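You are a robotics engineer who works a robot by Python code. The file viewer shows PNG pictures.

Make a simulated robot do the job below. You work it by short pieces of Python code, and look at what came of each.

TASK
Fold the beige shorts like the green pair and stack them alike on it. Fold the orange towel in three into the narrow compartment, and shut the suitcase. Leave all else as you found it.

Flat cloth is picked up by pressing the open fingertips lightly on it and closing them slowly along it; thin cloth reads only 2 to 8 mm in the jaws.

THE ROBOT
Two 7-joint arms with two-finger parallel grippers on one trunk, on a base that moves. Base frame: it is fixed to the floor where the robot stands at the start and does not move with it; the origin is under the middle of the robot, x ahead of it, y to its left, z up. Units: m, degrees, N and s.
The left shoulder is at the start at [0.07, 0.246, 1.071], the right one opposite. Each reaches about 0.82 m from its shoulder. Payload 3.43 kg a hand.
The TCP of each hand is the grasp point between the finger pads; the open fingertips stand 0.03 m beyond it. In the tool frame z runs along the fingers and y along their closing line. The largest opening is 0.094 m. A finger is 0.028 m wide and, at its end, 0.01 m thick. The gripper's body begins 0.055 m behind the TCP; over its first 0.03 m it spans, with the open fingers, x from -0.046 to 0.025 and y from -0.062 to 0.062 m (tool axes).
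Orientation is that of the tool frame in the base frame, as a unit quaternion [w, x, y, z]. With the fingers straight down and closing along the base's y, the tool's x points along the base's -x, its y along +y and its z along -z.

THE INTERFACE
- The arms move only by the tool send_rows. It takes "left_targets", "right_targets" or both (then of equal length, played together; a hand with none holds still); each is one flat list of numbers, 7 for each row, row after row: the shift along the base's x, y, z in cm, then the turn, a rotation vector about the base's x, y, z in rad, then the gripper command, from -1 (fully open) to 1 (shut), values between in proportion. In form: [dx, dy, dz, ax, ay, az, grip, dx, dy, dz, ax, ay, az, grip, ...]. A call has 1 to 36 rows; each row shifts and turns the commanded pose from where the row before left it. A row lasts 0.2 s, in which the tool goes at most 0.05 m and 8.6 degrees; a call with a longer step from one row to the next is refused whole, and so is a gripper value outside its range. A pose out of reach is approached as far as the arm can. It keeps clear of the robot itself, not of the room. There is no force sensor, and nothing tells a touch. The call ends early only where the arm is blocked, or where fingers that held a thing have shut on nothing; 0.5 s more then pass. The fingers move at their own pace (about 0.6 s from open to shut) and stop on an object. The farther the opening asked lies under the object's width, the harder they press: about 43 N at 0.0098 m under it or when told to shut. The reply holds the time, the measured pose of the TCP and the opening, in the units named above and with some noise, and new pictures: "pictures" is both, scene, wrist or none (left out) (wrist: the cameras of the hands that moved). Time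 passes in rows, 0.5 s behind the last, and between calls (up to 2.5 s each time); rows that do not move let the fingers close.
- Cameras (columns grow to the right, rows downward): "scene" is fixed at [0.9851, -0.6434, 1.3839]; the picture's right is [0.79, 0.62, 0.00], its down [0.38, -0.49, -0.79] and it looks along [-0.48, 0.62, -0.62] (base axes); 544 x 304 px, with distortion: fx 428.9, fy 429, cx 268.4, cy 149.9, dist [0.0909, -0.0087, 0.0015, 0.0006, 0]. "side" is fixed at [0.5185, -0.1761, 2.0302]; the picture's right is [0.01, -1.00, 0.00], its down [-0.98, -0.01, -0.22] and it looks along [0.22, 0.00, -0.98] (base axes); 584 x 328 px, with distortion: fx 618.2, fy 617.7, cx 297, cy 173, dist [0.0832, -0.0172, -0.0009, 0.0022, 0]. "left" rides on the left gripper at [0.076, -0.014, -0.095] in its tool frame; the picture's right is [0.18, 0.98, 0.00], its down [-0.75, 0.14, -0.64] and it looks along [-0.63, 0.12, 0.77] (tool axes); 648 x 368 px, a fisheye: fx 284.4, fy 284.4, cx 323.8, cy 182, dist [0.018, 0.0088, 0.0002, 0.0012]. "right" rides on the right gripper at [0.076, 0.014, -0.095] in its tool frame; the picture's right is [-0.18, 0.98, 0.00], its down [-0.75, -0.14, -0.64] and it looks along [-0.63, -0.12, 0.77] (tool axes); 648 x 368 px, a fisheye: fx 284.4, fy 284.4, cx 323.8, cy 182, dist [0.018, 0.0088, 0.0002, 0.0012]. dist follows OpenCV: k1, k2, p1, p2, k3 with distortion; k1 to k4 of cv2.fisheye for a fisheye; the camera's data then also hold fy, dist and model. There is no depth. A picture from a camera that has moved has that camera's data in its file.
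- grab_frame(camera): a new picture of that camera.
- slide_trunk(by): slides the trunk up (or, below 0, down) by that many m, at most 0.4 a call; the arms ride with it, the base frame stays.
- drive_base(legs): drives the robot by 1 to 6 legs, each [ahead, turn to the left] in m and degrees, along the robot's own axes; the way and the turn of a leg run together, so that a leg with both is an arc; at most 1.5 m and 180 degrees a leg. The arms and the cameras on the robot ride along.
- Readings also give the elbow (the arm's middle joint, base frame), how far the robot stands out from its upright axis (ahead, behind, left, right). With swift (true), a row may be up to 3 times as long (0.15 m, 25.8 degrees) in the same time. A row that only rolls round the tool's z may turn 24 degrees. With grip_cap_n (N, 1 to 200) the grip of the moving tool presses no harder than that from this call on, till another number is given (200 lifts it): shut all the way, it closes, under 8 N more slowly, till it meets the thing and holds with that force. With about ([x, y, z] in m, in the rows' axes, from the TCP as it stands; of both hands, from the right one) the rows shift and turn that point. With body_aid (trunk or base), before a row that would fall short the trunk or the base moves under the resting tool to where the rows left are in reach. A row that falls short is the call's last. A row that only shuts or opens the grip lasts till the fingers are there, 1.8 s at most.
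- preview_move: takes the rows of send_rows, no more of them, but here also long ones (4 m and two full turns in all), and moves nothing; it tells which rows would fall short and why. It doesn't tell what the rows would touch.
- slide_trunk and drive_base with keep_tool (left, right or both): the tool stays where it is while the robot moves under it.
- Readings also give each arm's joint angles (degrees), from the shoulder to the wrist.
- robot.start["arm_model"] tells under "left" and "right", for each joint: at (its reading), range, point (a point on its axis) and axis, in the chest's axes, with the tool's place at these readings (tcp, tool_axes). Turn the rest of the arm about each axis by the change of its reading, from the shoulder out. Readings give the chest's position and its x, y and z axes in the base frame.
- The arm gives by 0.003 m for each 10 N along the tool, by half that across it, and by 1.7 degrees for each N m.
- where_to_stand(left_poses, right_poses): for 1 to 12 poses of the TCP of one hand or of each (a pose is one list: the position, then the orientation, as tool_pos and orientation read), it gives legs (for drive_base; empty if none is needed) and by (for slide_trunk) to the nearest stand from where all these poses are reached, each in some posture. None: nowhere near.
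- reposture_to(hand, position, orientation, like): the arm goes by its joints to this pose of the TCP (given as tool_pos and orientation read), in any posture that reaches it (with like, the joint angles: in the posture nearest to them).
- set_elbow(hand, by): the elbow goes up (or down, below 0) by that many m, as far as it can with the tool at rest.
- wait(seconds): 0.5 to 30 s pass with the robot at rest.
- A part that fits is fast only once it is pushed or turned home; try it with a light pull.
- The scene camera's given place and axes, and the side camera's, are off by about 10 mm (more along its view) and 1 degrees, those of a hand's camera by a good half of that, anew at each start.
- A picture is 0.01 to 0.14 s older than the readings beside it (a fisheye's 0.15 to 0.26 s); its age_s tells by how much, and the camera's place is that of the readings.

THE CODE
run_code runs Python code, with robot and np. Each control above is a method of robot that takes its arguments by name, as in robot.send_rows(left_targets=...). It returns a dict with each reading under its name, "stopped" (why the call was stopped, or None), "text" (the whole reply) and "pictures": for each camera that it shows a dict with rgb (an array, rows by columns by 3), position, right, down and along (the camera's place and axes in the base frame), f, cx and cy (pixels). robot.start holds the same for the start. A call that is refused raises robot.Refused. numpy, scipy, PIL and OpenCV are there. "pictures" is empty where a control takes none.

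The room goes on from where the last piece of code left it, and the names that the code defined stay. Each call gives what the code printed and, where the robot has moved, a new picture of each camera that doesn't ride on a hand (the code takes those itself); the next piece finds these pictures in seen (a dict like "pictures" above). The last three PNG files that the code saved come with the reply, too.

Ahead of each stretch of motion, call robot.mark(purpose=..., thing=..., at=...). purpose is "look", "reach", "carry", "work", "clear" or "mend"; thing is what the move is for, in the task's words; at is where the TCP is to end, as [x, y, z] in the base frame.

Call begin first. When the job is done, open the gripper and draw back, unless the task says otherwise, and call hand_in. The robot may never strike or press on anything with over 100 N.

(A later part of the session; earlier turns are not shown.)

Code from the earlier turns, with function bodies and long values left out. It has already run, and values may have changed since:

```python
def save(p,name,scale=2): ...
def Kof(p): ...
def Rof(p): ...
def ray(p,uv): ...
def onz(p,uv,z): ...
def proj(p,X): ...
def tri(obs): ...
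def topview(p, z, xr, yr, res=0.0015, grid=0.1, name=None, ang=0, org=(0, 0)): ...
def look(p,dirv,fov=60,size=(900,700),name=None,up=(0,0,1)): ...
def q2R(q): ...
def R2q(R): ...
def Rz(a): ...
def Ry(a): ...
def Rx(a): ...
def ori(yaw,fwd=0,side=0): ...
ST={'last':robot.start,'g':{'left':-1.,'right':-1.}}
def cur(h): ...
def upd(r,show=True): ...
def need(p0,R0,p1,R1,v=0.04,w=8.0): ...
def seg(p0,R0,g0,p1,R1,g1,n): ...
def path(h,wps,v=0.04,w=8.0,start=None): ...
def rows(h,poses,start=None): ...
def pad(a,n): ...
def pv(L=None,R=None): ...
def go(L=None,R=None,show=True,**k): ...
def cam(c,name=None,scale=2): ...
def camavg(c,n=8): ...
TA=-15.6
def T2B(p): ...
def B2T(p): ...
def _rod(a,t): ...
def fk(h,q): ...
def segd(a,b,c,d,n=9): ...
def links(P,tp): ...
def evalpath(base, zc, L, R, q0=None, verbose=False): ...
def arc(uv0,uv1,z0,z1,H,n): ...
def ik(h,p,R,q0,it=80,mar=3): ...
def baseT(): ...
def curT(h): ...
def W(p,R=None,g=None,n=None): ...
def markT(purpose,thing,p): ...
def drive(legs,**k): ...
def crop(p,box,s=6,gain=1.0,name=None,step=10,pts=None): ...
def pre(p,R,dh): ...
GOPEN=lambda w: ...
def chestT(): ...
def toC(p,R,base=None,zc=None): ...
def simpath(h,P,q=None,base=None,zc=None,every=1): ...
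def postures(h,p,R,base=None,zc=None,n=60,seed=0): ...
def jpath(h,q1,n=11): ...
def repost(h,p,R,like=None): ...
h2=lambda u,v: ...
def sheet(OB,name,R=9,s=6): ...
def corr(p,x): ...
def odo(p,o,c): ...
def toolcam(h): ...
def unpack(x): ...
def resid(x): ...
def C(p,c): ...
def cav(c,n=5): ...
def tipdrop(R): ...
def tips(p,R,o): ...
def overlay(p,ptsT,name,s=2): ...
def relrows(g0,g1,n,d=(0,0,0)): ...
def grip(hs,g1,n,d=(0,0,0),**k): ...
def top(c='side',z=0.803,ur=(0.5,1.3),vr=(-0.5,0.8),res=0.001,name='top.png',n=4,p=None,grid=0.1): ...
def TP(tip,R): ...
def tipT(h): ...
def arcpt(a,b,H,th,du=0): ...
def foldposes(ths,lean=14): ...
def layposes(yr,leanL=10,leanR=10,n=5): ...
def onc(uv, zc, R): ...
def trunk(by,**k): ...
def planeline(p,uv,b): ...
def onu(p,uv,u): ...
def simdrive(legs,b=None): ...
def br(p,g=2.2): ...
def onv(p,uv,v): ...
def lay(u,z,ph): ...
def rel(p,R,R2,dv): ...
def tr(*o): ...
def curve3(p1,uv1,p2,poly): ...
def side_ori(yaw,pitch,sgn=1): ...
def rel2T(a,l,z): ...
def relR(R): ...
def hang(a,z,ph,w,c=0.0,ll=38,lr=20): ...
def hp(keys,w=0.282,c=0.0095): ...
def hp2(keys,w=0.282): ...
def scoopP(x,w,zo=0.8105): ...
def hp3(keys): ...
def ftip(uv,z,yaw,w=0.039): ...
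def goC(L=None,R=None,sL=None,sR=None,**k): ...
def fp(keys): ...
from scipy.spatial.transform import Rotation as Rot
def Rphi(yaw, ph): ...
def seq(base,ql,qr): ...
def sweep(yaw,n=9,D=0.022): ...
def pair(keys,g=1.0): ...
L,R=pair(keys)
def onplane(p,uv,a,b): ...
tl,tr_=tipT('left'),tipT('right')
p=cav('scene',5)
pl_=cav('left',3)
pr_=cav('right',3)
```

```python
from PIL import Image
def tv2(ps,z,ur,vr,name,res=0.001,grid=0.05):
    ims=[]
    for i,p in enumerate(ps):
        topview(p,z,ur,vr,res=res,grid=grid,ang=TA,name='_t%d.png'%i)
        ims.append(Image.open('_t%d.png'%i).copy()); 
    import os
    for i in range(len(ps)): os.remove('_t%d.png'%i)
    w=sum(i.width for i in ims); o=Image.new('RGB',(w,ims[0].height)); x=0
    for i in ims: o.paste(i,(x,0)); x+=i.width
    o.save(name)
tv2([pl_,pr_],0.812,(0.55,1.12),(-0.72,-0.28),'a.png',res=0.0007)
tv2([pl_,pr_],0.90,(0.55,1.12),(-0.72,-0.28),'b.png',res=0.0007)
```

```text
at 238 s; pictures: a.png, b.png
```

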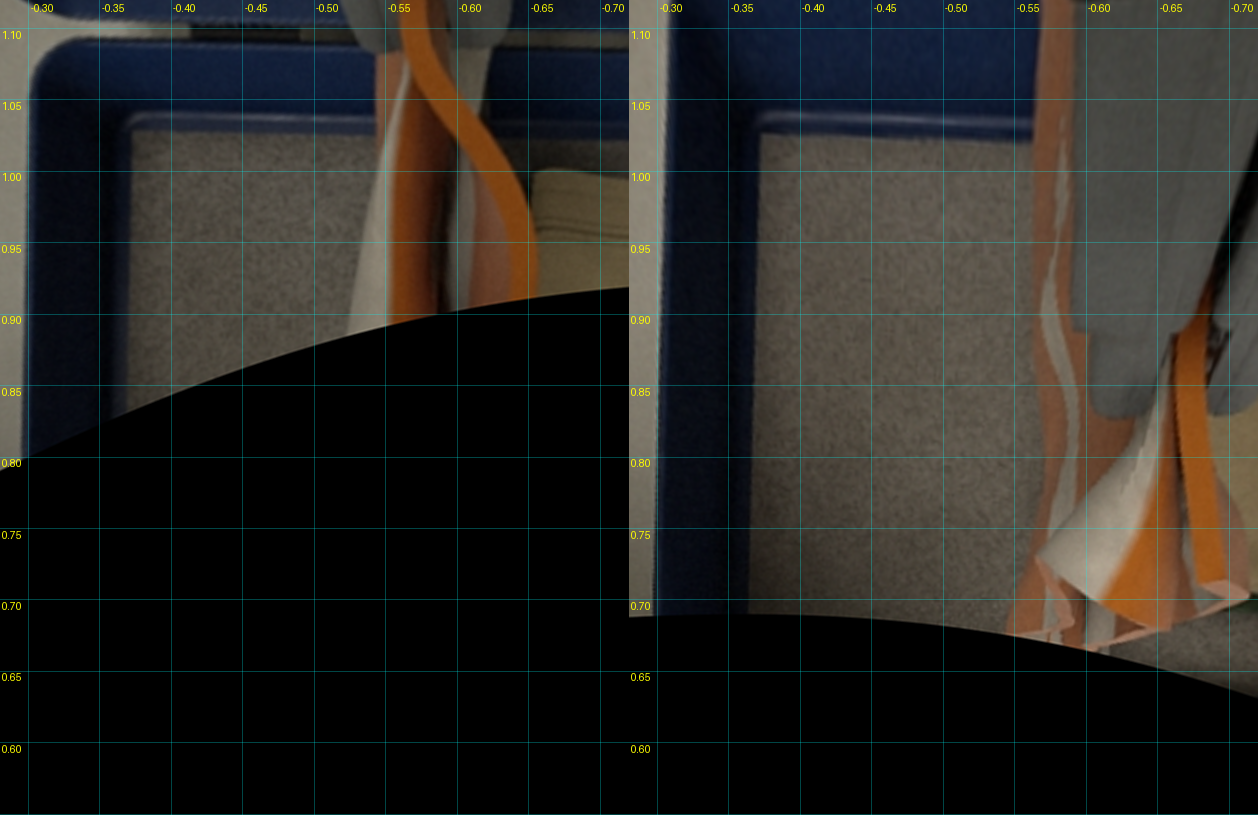

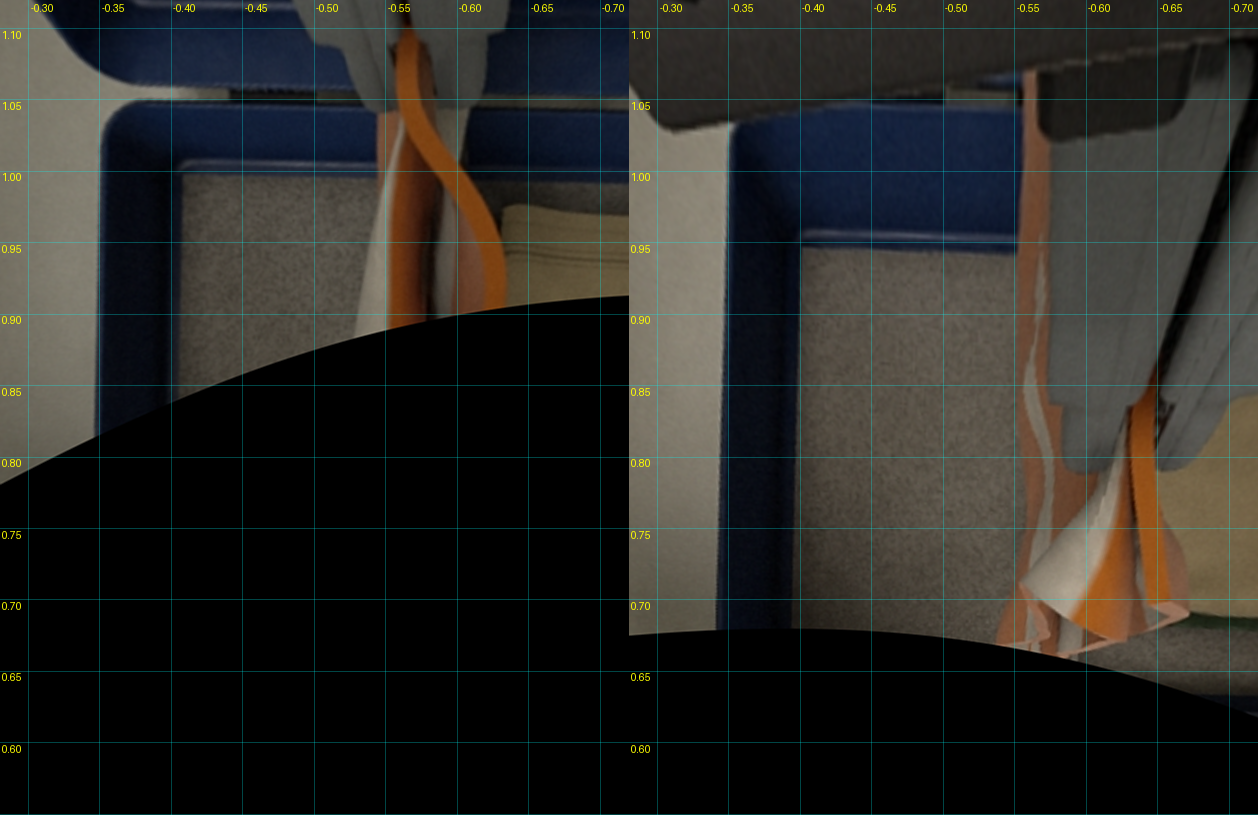

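```python
yw=-91.4
keys=[((0.831,-0.549,1.045),yw,10,3),((0.831,-0.551,1.002),yw,10,2),((0.831,-0.525,0.96),yw,10,2),((0.832,-0.465,0.905),yw,9,3),((0.833,-0.427,0.860),yw,5,2)]
L,R=pair(keys)
L2,R2=pair(keys+[((0.833,-0.411,0.834),yw,2,2)])
r=pv(L2,R2); print(r['text'][:300])
if 'every row' in r['text']:
    markT('carry','orange towel',(0.955,-0.414,0.864))
    r=go(L,R)
    print(tipT('left'),tipT('right'))
    pl_=cav('left',3); save(pl_,'l.png'); pr_=cav('right',3); save(pr_,'r.png')
    ps=cav('side',4); save(ps,'s.png')
```

```text
rows 14 every row is in reach
every row is in reach
t 241.4 stopped None base [0.3337, -0.372, -58.5] chest z 1.2479
  left [0.8051, -0.6688, 0.8898] [-0.006, 0.146, 0.988, -0.044] open 0.0065 J [96.2, 50.5, 54.3, 99.9, 71.4, 62.9, -106.5] elb [0.866, -0.37, 1.253]
  right [0.5712, -0.5974, 0.8896] [-0.008, 0.147, 0.988, -0.043] open 0.0068 J [88.1, -3.9, 63.7, 99.8, -75.5, -82.0, 88.2] elb [0.35, -0.781, 1.225]
  err left [-0.0001 -0.0003 -0.0001] 0.2
  err right [-0.0001 -0.0004 -0.0003] 0.2
[ 0.9553 -0.4303  0.8599] [ 0.7107 -0.4244  0.8597]
at 242 s; pictures: scene, side, l.png, r.png, s.png
```

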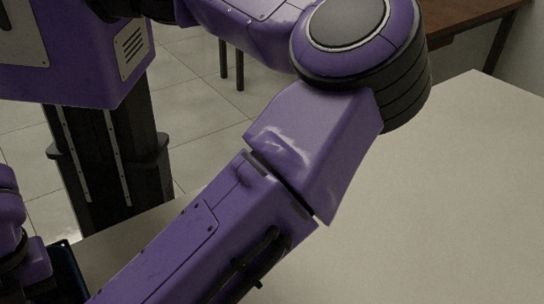

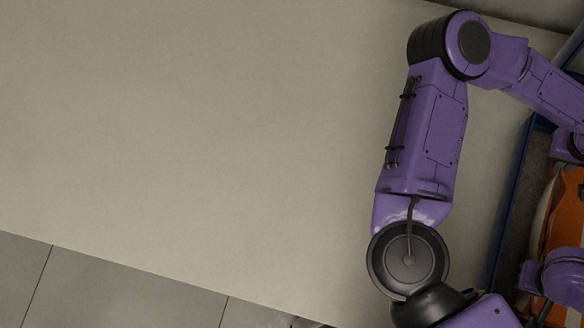

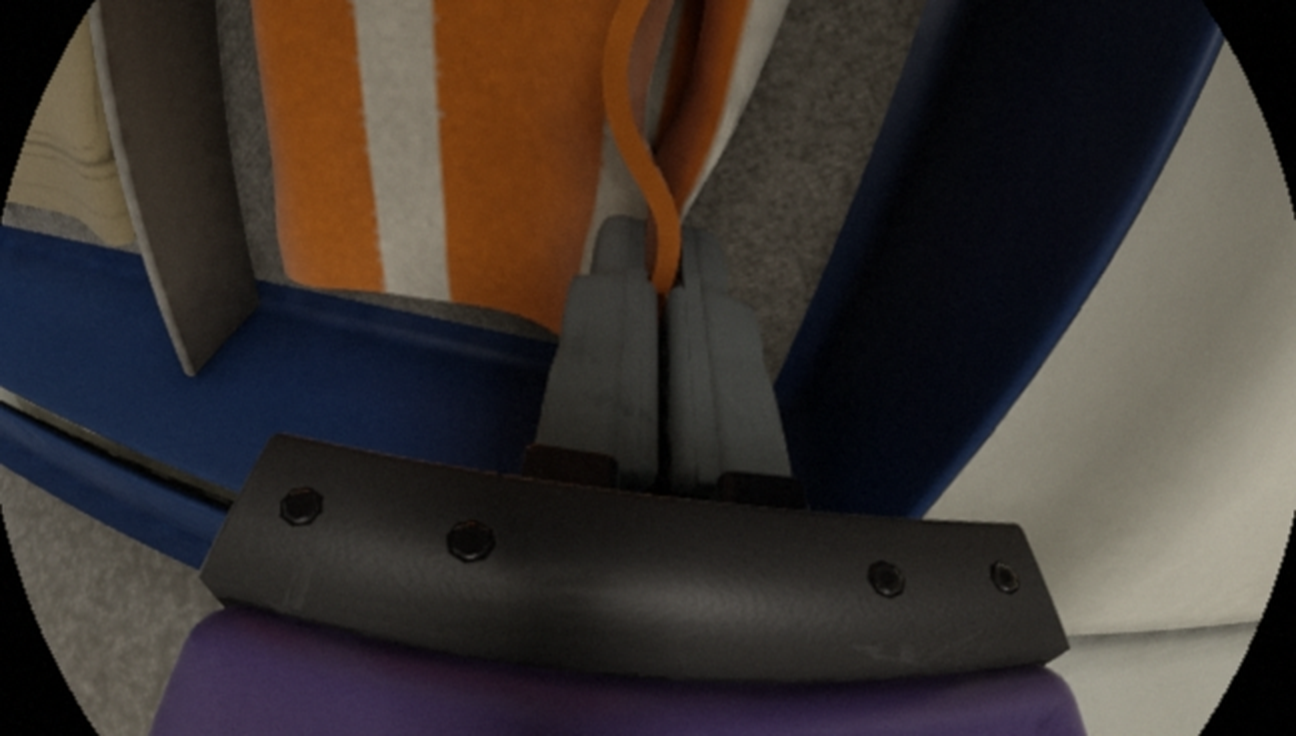

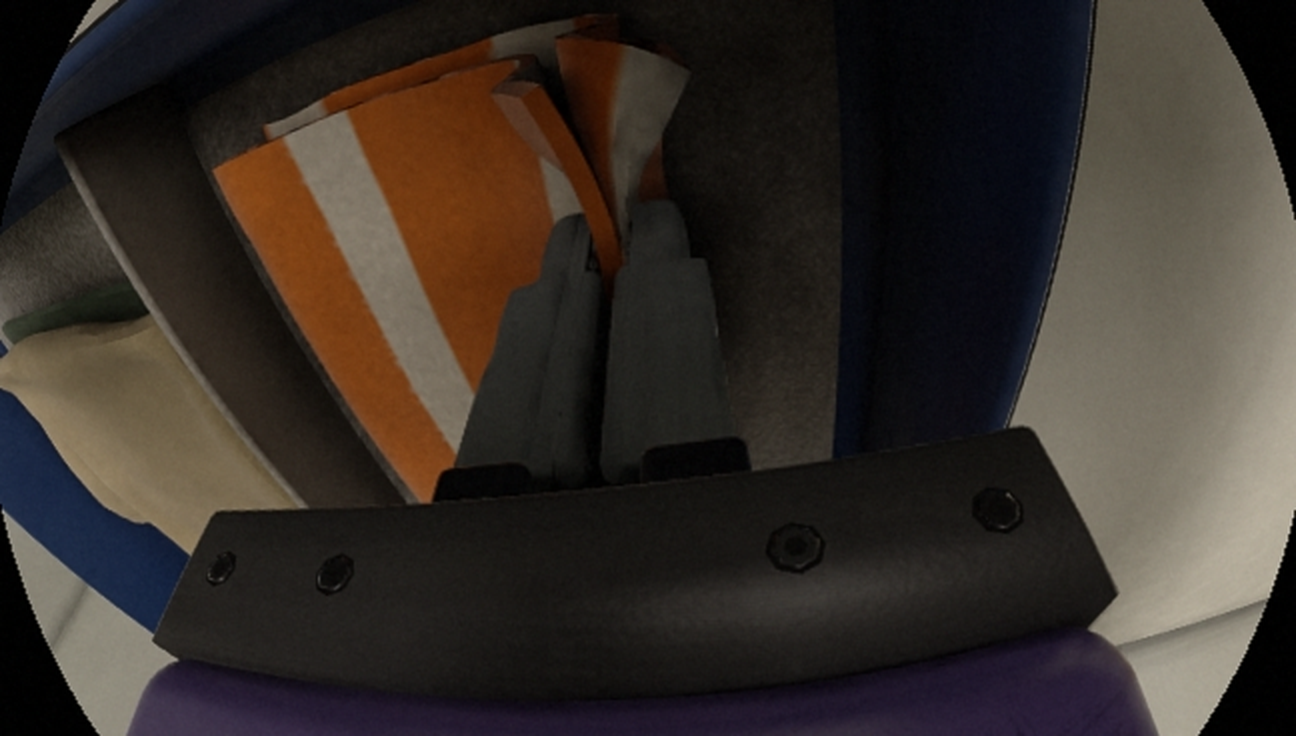

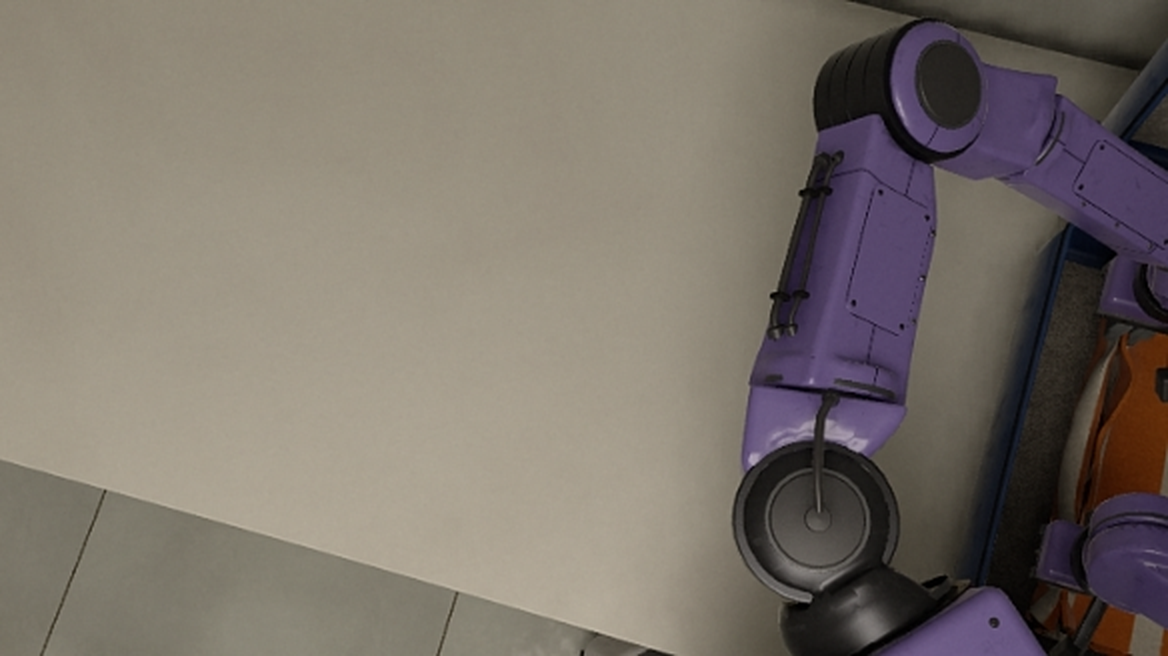

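```python
tv2([pl_,pr_],0.815,(0.58,1.08),(-0.68,-0.30),'a.png',res=0.0006)
crop(ps,(480,120,584,328),5,1.8,'c.png')
```

```text
at 242 s; pictures: a.png, c.png
```

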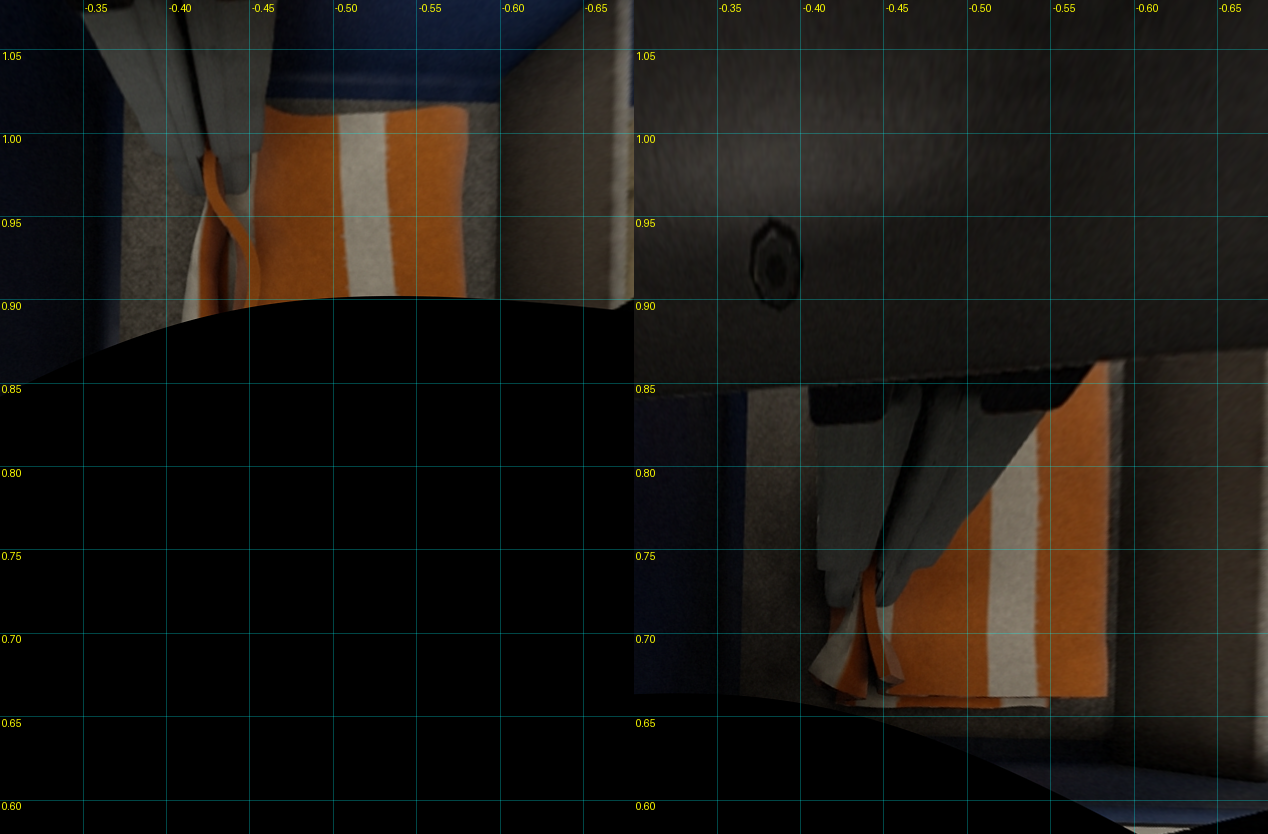

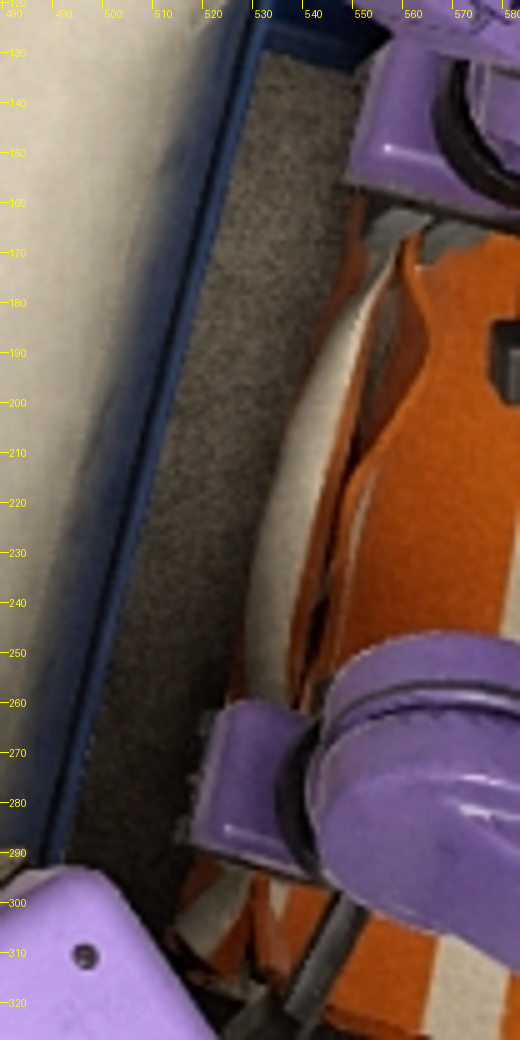

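```python
L,R=pair([((0.832,-0.410,0.843),yw,4,1),((0.831,-0.400,0.832),yw,2,2)])
r=pv(L,R); print(r['text'][:300])
if 'every row' in r['text']:
    markT('carry','orange towel',(0.953,-0.403,0.862))
    r=go(L,R)
    print(tipT('left'),tipT('right'))
    pl_=cav('left',3); save(pl_,'l.png'); pr_=cav('right',3); save(pr_,'r.png')
    ps=cav('side',4); crop(ps,(480,120,584,328),5,1.8,'c.png')
```

```text
rows 3 every row is in reach
every row is in reach
t 242.8 stopped None base [0.3337, -0.372, -58.5] chest z 1.2479
  left [0.8109, -0.6429, 0.8616] [-0.004, 0.148, 0.989, -0.018] open 0.0065 J [94.3, 51.0, 51.7, 99.7, 69.8, 62.1, -106.2] elb [0.867, -0.367, 1.245]
  right [0.5773, -0.5715, 0.8618] [-0.002, 0.149, 0.989, -0.018] open 0.0068 J [84.0, -6.9, 61.9, 96.6, -79.2, -77.5, 88.1] elb [0.36, -0.769, 1.204]
  err left [ 0.0009  0.0006 -0.0004] 0.2
  err right [ 0.0011  0.0005 -0.0002] 0.2
[ 0.9538 -0.4023  0.8316] [ 0.7097 -0.3963  0.8318]
at 243 s; pictures: scene, side, l.png, r.png, c.png
```

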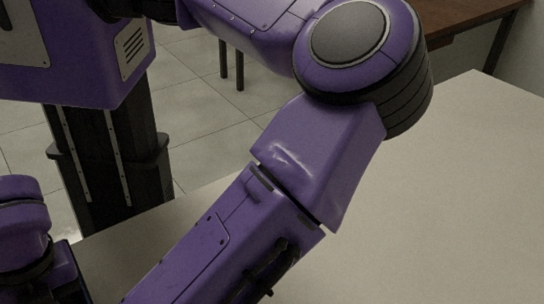

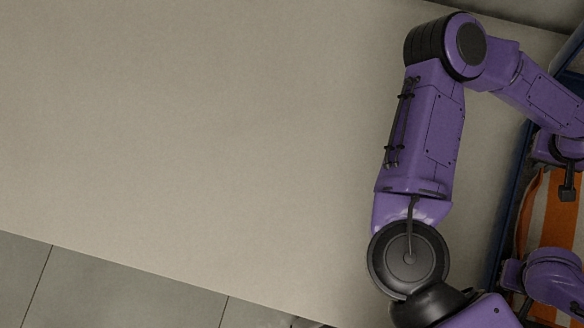

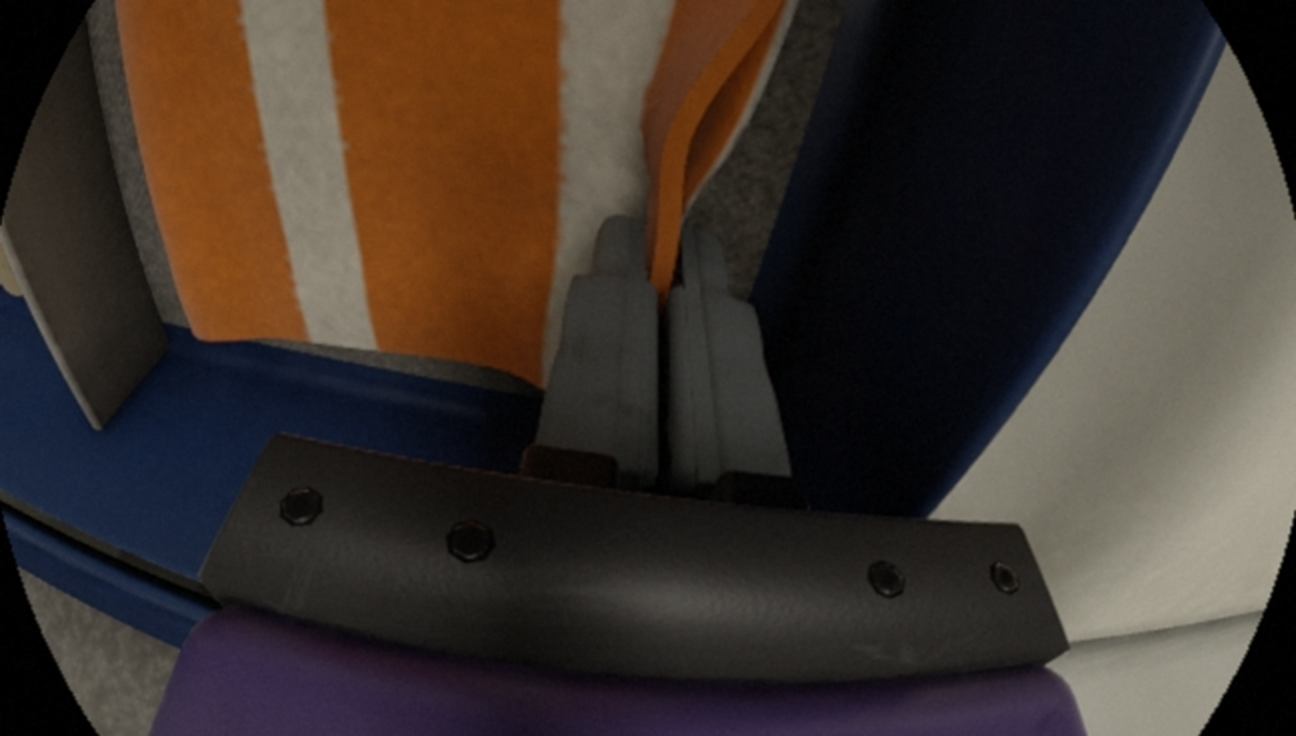

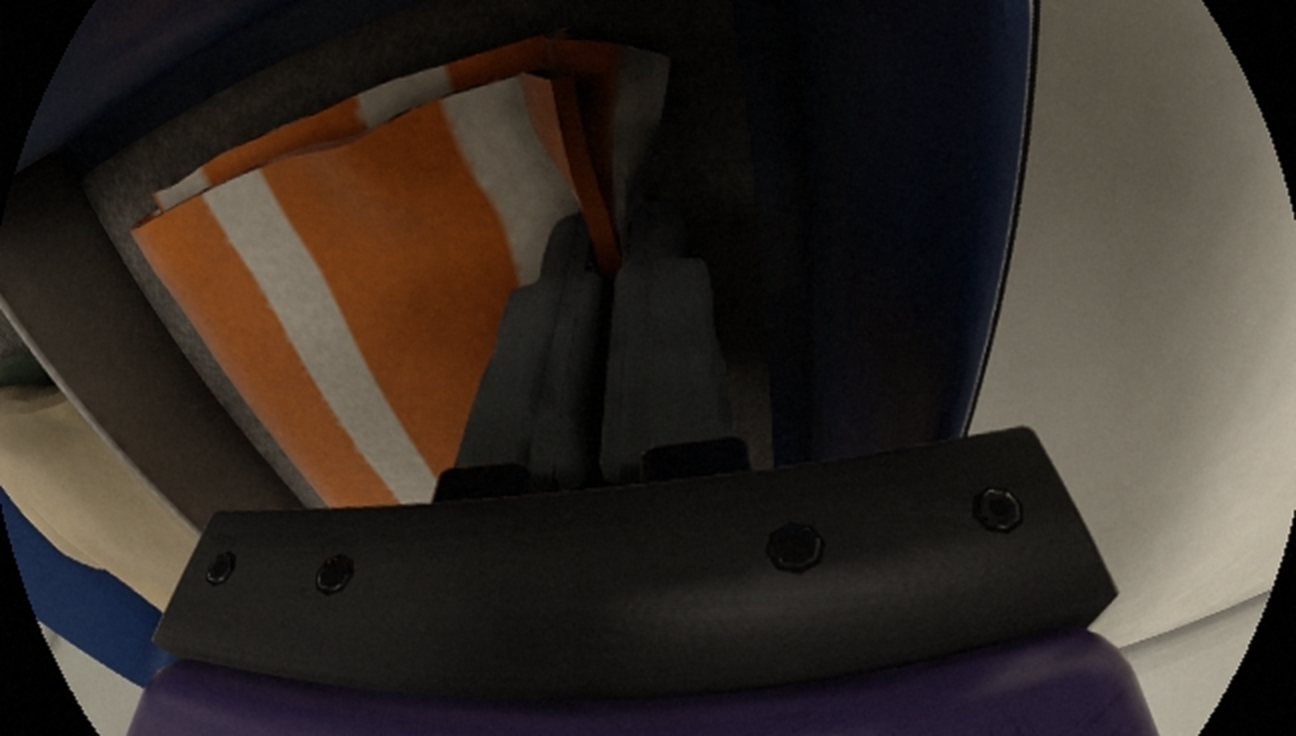

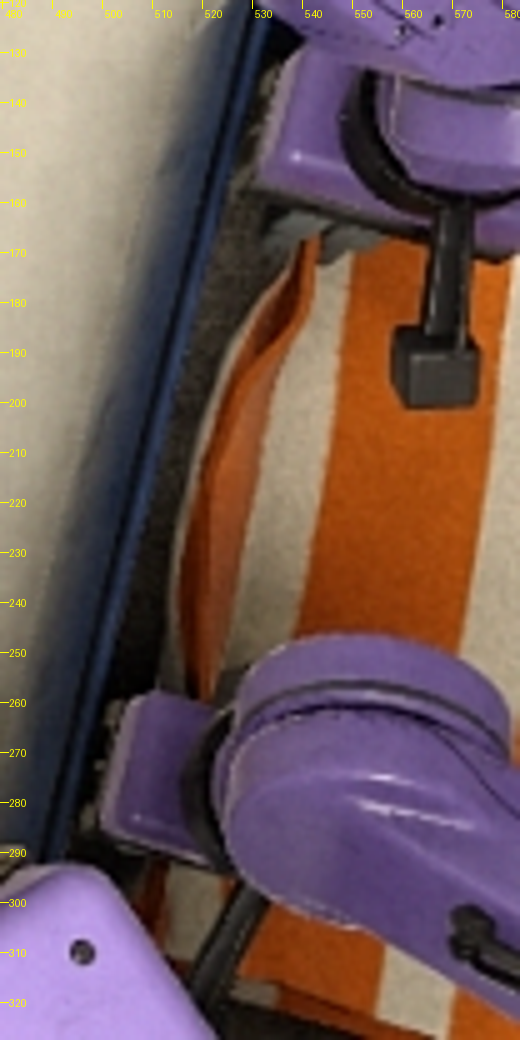

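```python
g=GOPEN(0.024)
L,R=pair([((0.831,-0.396,0.832),yw,2,3),((0.831,-0.395,0.855),yw,2,2),((0.831,-0.397,0.89),yw,2,2)],g=g)
r=pv(L,R); print(r['text'][:300])
if 'every row' in r['text']:
    markT('clear','orange towel',(0.953,-0.40,0.92))
    r=go(L,R)
    print(tipT('left'),tipT('right'))
    pl_=cav('left',3); save(pl_,'l.png'); pr_=cav('right',3); save(pr_,'r.png')
    ps=cav('side',4); crop(ps,(480,120,584,328),5,1.8,'c.png')
```

```text
rows 7 every row is in reach
every row is in reach
t 244.8 stopped None base [0.3337, -0.372, -58.5] chest z 1.2436
  left [0.8104, -0.6405, 0.9202] [-0.002, 0.148, 0.989, -0.017] open 0.0236 J [103.7, 55.3, 51.3, 106.4, 70.6, 70.0, -109.2] elb [0.87, -0.344, 1.269]
  right [0.5759, -0.5695, 0.9208] [-0.002, 0.149, 0.989, -0.017] open 0.0243 J [91.5, -4.7, 67.5, 103.1, -71.2, -82.3, 90.7] elb [0.355, -0.779, 1.24]
  err left [-0.0004  0.0001  0.0002] 0.1
  err right [-0.0011 -0.0004  0.0008] 0.2
[ 0.9528 -0.4     0.8902] [ 0.7078 -0.3947  0.8908]
at 245 s; pictures: scene, side, l.png, r.png, c.png
```

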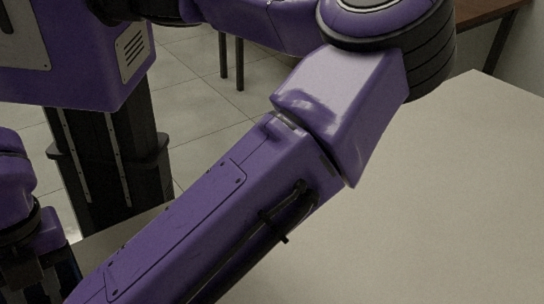

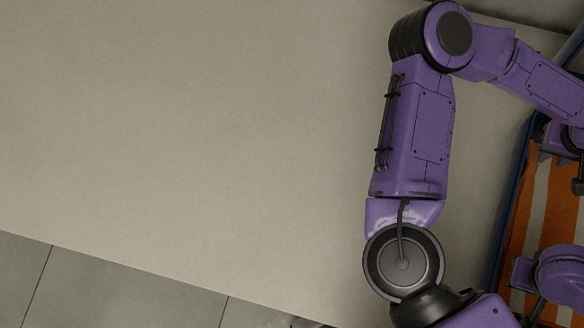

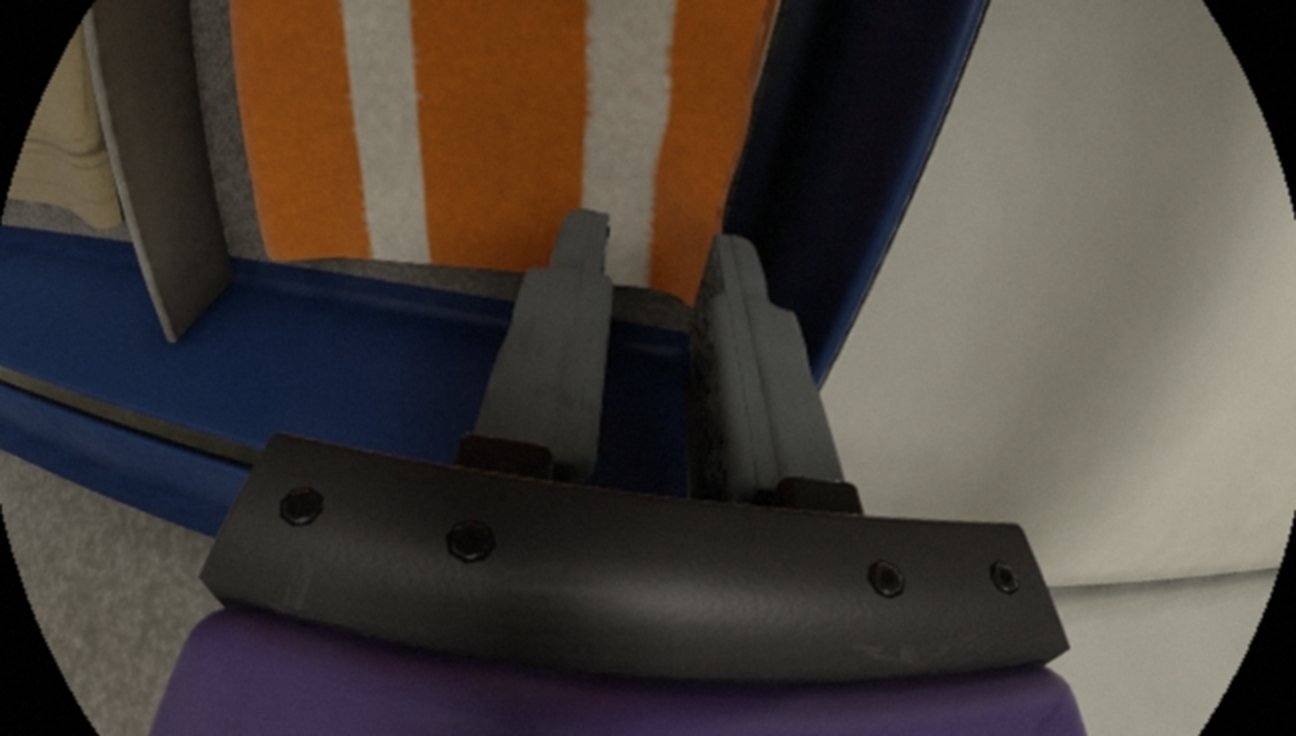

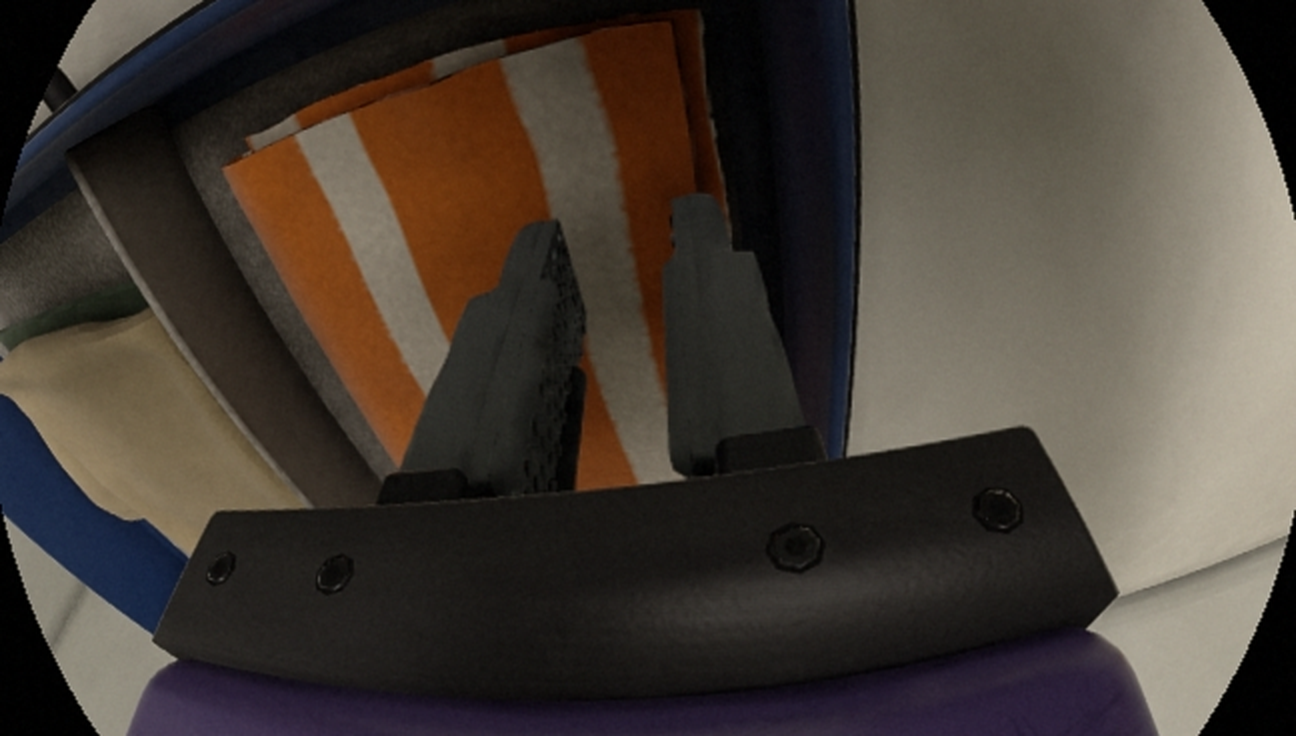

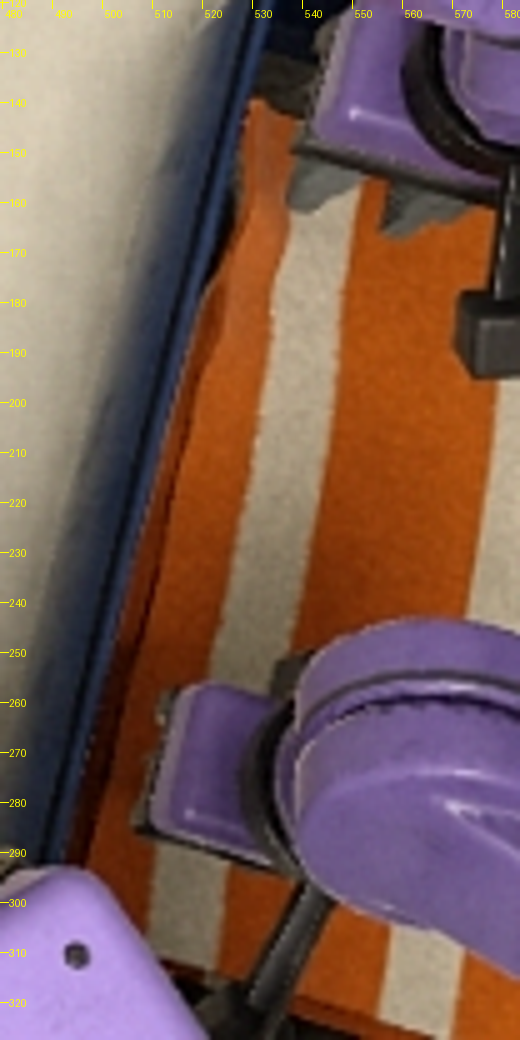

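```python
HU,HZ=1.052,0.90; SY=-1.3
def lidpose(th,r=0.34,al=25,vt=-0.375,dn=0.027):
    # th: opening angle; tip centre at radius r, dn out of the rim plane, at lateral vt (suitcase frame)
    t=np.radians(th); a=np.radians(al)
    rh=np.array([-np.cos(t),0,np.sin(t)]); nh=np.array([np.sin(t),0,np.cos(t)]); vh=np.array([0,1.,0])
    z=-vh*np.cos(a)+rh*np.sin(a); x=rh*np.cos(a)+vh*np.sin(a); y=np.cross(z,x)
    Rm=Rot.from_matrix(np.c_[x,y,z])
    tip=rh*r+nh*dn+vh*(vt+0.352)
    Q=Rz(SY)
    return np.array([HU,-0.352,HZ])+Q.apply(tip),Q*Rm
ql=np.array(ST['last']['left_joint angles'])
for r_,al in ((0.34,25),(0.30,15),(0.38,35)):
    print('r',r_,al)
    tip,Rm=lidpose(107,r_,al)
    ps_=postures('left',TP(tip,Rm),Rm,n=40)
    for q in ps_[::3]: print('   ',np.round(q))
```

```text
r 0.34 25
Traceback (most recent call last):
  File "code115", line 16, in <module>
    for q in ps_[::3]: print('   ',np.round(q))
                                   ~~~~~~~~^^^
ValueError: setting an array element with a sequence. The requested array has an inhomogeneous shape after 1 dimensions. The detected shape was (2,) + inhomogeneous part.
at 245 s; pictures: none, as the robot has not moved
```

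```python
print(ps_[0])
def arc(q,r_,al,base=None,zc=None,ths=(107,90,70,55,40,25,10,2),pr=True):
    worst=0
    for th in ths:
        tip,Rm=lidpose(th,r_,al)
        q,e,pts=ik('left',*toC(TP(tip,Rm),Rm,base,zc),q,it=200)
        worst=max(worst,e)
        if pr: print('     ',th,round(e,3),np.round(q),'elb',np.round(pts[3],2),'wr',np.round(pts[5],2))
    return worst
for r_,al in ((0.34,25),(0.29,12)):
    tip,Rm=lidpose(107,r_,al)
    for q0 in (ql,np.array([60,40,50,80,60,20,-90.]),np.array([60,40,50,80,-60,-60,60.])):
        print('r',r_,al,np.round(q0)); arc(q0,r_,al)
```

```text
(array([  33.2715,   17.0145, -142.4604,   76.2166,  -51.4835,  -90.6549,
        153.8188]), array([ 0.2384,  0.3481, -0.2141]))
r 0.34 25 [ 104.   55.   51.  106.   71.   70. -109.]
      107 0.035 [  43.   63.  144.   60.  161.   75. -107.] elb [ 0.19  0.5  -0.09] wr [ 0.51  0.6  -0.11]
      90 0.066 [  39.   71.  144.   75.  161.   81. -126.] elb [ 0.16  0.52 -0.07] wr [ 0.49  0.56 -0.08]
      70 0.092 [  31.   79.  144.   92.  161.   87. -154.] elb [ 0.13  0.53 -0.05] wr [ 0.46  0.51 -0.08]
      55 0.102 [  24.   83.  144.  105.  161.   82. -169.] elb [ 0.11  0.53 -0.04] wr [ 0.43  0.45 -0.1 ]
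      40 0.112 [  18.   87.  144.  122.  161.   61. -169.] elb [ 0.1   0.53 -0.02] wr [ 0.39  0.37 -0.11]
      25 0.1 [ 107.  106.   44.  141.  161.   35. -169.] elb [ 0.02  0.53 -0.04] wr [ 0.28  0.34 -0.13]
      10 0.071 [ 132.  144.   10.  140.   93.   58. -169.] elb [-0.08  0.42 -0.18] wr [ 0.23  0.32 -0.2 ]
      2 0.088 [ 132.  144.    4.  139.   81.   52. -169.] elb [-0.08  0.42 -0.18] wr [ 0.22  0.29 -0.22]
r 0.34 25 [ 60.  40.  50.  80.  60.  20. -90.]
      107 0.035 [  43.   63.  144.   60.  161.   75. -107.] elb [ 0.19  0.5  -0.09] wr [ 0.51  0.6  -0.11]
      90 0.066 [  39.   71.  144.   75.  161.   81. -126.] elb [ 0.16  0.52 -0.07] wr [ 0.49  0.56 -0.08]
      70 0.092 [  31.   79.  144.   92.  161.   87. -154.] elb [ 0.13  0.53 -0.05] wr [ 0.46  0.51 -0.08]
      55 0.102 [  24.   83.  144.  105.  161.   82. -169.] elb [ 0.11  0.53 -0.04] wr [ 0.43  0.45 -0.1 ]
      40 0.112 [  18.   87.  144.  122.  161.   61. -169.] elb [ 0.1   0.53 -0.02] wr [ 0.39  0.37 -0.11]
      25 0.1 [ 107.  106.   44.  141.  161.   35. -169.] elb [ 0.02  0.53 -0.04] wr [ 0.28  0.34 -0.13]
      10 0.071 [ 132.  144.   10.  140.   93.   58. -169.] elb [-0.08  0.42 -0.18] wr [ 0.23  0.32 -0.2 ]
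      2 0.088 [ 132.  144.    4.  139.   81.   52. -169.] elb [-0.08  0.42 -0.18] wr [ 0.22  0.29 -0.22]
r 0.34 25 [ 60.  40.  50.  80. -60. -60.  60.]
      107 0.0 [ 81.  78.  82.  76.  64. -69.  87.] elb [ 0.16  0.52 -0.02] wr [ 0.47  0.57 -0.12]
      90 0.0 [ 82.  90.  83.  98.  61. -66.  66.] elb [ 0.1   0.54 -0.01] wr [ 0.42  0.52 -0.1 ]
      70 0.0 [ 80. 100.  81. 118.  56. -65.  42.] elb [ 0.05  0.54 -0.  ] wr [ 0.36  0.46 -0.1 ]
      55 0.0 [ 77. 105.  77. 129.  50. -65.  22.] elb [0.02 0.53 0.  ] wr [ 0.31  0.42 -0.13]
      40 0.0 [ 73. 105.  70. 135.  43. -63.  -0.] elb [0.02 0.53 0.  ] wr [ 0.27  0.39 -0.16]
      25 0.0 [ 69.  99.  61. 135.  38. -59. -26.] elb [ 0.05  0.54 -0.01] wr [ 0.24  0.36 -0.21]
      10 0.0 [ 65.  88.  54. 128.  40. -56. -54.] elb [ 0.09  0.53 -0.03] wr [ 0.22  0.34 -0.27]
      2 0.0 [ 61.  81.  53. 123.  44. -55. -69.] elb [ 0.12  0.53 -0.05] wr [ 0.22  0.34 -0.31]
r 0.29 12 [ 104.   55.   51.  106.   71.   70. -109.]
      107 0.016 [  35.   71.  144.   70.  161.   68. -104.] elb [ 0.15  0.51 -0.08] wr [ 0.48  0.59 -0.11]
      90 0.049 [  32.   79.  144.   83.  161.   71. -120.] elb [ 0.13  0.53 -0.05] wr [ 0.46  0.56 -0.08]
      70 0.083 [  27.   85.  144.   96.  161.   73. -143.] elb [ 0.11  0.53 -0.03] wr [ 0.44  0.51 -0.08]
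      55 0.1 [  20.   87.  144.  105.  161.   73. -165.] elb [ 0.1   0.53 -0.02] wr [ 0.42  0.47 -0.11]
      40 0.11 [  15.   90.  144.  118.  161.   56. -169.] elb [ 0.1   0.54 -0.01] wr [ 0.39  0.4  -0.12]
      25 0.082 [ 102.  111.   46.  141.  161.   26. -169.] elb [-0.01  0.52 -0.04] wr [ 0.26  0.36 -0.14]
      10 0.127 [  73.   93.   67.  141.  161.    3. -169.] elb [ 0.08  0.54 -0.01] wr [ 0.27  0.31 -0.17]
      2 0.076 [ 129.  144.    8.  138.   88.   41. -169.] elb [-0.09  0.42 -0.17] wr [ 0.22  0.31 -0.23]
r 0.29 12 [ 60.  40.  50.  80.  60.  20. -90.]
      107 0.016 [  35.   71.  144.   70.  161.   68. -104.] elb [ 0.15  0.51 -0.08] wr [ 0.48  0.59 -0.11]
      90 0.049 [  32.   79.  144.   83.  161.   71. -120.] elb [ 0.13  0.53 -0.05] wr [ 0.46  0.56 -0.08]
      70 0.083 [  27.   85.  144.   96.  161.   73. -143.] elb [ 0.11  0.53 -0.03] wr [ 0.44  0.51 -0.08]
      55 0.1 [  20.   87.  144.  105.  161.   73. -165.] elb [ 0.1   0.53 -0.02] wr [ 0.42  0.47 -0.11]
      40 0.11 [  15.   90.  144.  118.  161.   56. -169.] elb [ 0.1   0.54 -0.01] wr [ 0.39  0.4  -0.12]
      25 0.082 [ 102.  111.   46.  141.  161.   26. -169.] elb [-0.01  0.52 -0.04] wr [ 0.26  0.36 -0.14]
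      10 0.127 [  73.   93.   67.  141.  161.    3. -169.] elb [ 0.08  0.54 -0.01] wr [ 0.27  0.31 -0.17]
      2 0.076 [ 129.  144.    8.  138.   88.   41. -169.] elb [-0.09  0.42 -0.17] wr [ 0.22  0.31 -0.23]
r 0.29 12 [ 60.  40.  50.  80. -60. -60.  60.]
      107 0.0 [ 82.  80.  80.  76.  49. -66.  94.] elb [ 0.15  0.53 -0.02] wr [ 0.46  0.58 -0.12]
      90 0.0 [ 83.  92.  81.  98.  45. -58.  73.] elb [ 0.09  0.54 -0.01] wr [ 0.41  0.53 -0.1 ]
      70 0.0 [ 82. 103.  79. 118.  43. -53.  45.] elb [ 0.03  0.54 -0.  ] wr [ 0.35  0.47 -0.1 ]
      55 0.0 [ 81. 108.  73. 129.  41. -51.  23.] elb [0.01 0.53 0.  ] wr [ 0.3   0.43 -0.13]
      40 0.0 [ 80. 108.  63. 135.  39. -50.  -3.] elb [ 0.    0.53 -0.  ] wr [ 0.26  0.4  -0.17]
      25 0.0 [ 81. 104.  50. 134.  40. -50. -31.] elb [ 0.02  0.53 -0.01] wr [ 0.23  0.37 -0.22]
      10 0.0 [ 82.  91.  36. 128.  52. -54. -64.] elb [ 0.08  0.54 -0.03] wr [ 0.21  0.36 -0.27]
      2 0.0 [ 78.  81.  34. 123.  63. -59. -80.] elb [ 0.13  0.53 -0.04] wr [ 0.21  0.35 -0.31]
at 245 s; pictures: none, as the robot has not moved
```

```python
FL=Rot.from_rotvec([0,0,np.pi])
def lp(th,r_=0.34,al=25,flip=False,**k):
    tip,Rm=lidpose(th,r_,al,**k)
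    if flip: Rm=Rm*FL
    return TP(tip,Rm),Rm
def arc(q,r_,al,flip,base=None,zc=None,ths=(107,90,70,55,40,25,10,2),pr=True):
    worst=0;Q=[]
    for th in ths:
        q,e,pts=ik('left',*toC(*lp(th,r_,al,flip),base,zc),q,it=200)
        worst=max(worst,e);Q.append(q)
        if pr: print('     ',th,round(e,3),np.round(q),'elb',np.round(pts[3],2),'wr',np.round(pts[5],2))
    return worst,np.array(Q)
for flip in (False,True):
    ps_=postures('left',*lp(107,0.34,25,flip),n=120)
    res=[]
    for q,_ in ps_:
        w,Q=arc(q,0.34,25,flip,pr=False)
        if w<0.002: res.append((np.abs(q-ql).max(),np.abs(np.diff(Q,axis=0)).max(),q,Q[-1]))
    res.sort(key=lambda x:x[0])
    print(flip,len(res))
    for a in res[:8]: print('  ',round(a[0]),round(a[1]),np.round(a[2]),np.round(a[3]))
```

```text
False 62
   193 33 [123.  69.  25.  76.  90. -82.  84.] [132. 137.  -0. 123. -26. -63.  -8.]
   193 32 [122.  69.  26.  76.  90. -81.  84.] [132. 136.  -0. 123. -26. -62.  -9.]
   193 35 [124.  68.  23.  76.  92. -83.  84.] [132. 135.  -1. 123. -24. -61. -10.]
   193 34 [123.  68.  23.  76.  92. -82.  84.] [132. 137.  -0. 123. -26. -63.  -8.]
   193 38 [124.  68.  22.  76.  93. -83.  84.] [ 98.  51.   4. 123.  85. -80. -84.]
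   193 29 [120.  71.  29.  76.  87. -80.  84.] [133. 133.  -2. 123. -23. -60. -12.]
   193 37 [125.  67.  20.  76.  94. -84.  84.] [ 98.  51.   4. 123.  85. -80. -84.]
   193 37 [125.  67.  20.  76.  94. -84.  84.] [ 98.  51.   4. 123.  85. -80. -84.]
True 18
   168 34 [109.  10. -46.  76. -97. 161.   7.] [  99.   51.    4.  123. -141.   81. -130.]
   168 36 [109.  11. -45.  76. -98. 160.   7.] [  99.   49.    3.  123. -140.   82. -131.]
   175 31 [ 120.   24.  -29.   76. -105.  137.   13.] [  96.   61.   10.  123. -146.   71. -121.]
   176 31 [ 120.   25.  -29.   76. -105.  136.   13.] [  96.   62.   10.  123. -146.   71. -120.]
   177 30 [ 121.   27.  -27.   76. -106.  134.   14.] [  95.   64.   12.  123. -148.   69. -119.]
   181 32 [ 125.   34.  -20.   76. -110.  124.   17.] [  90.   71.   20.  123. -154.   63. -111.]
   188 46 [ 129.   46.   -7.   76. -118.  108.   23.] [  89.   72.   21.  123. -154.   62. -110.]
   189 46 [ 129.   47.   -7.   76. -118.  107.   23.] [  89.   72.   21.  123. -154.   62. -110.]
at 245 s; pictures: none, as the robot has not moved
```

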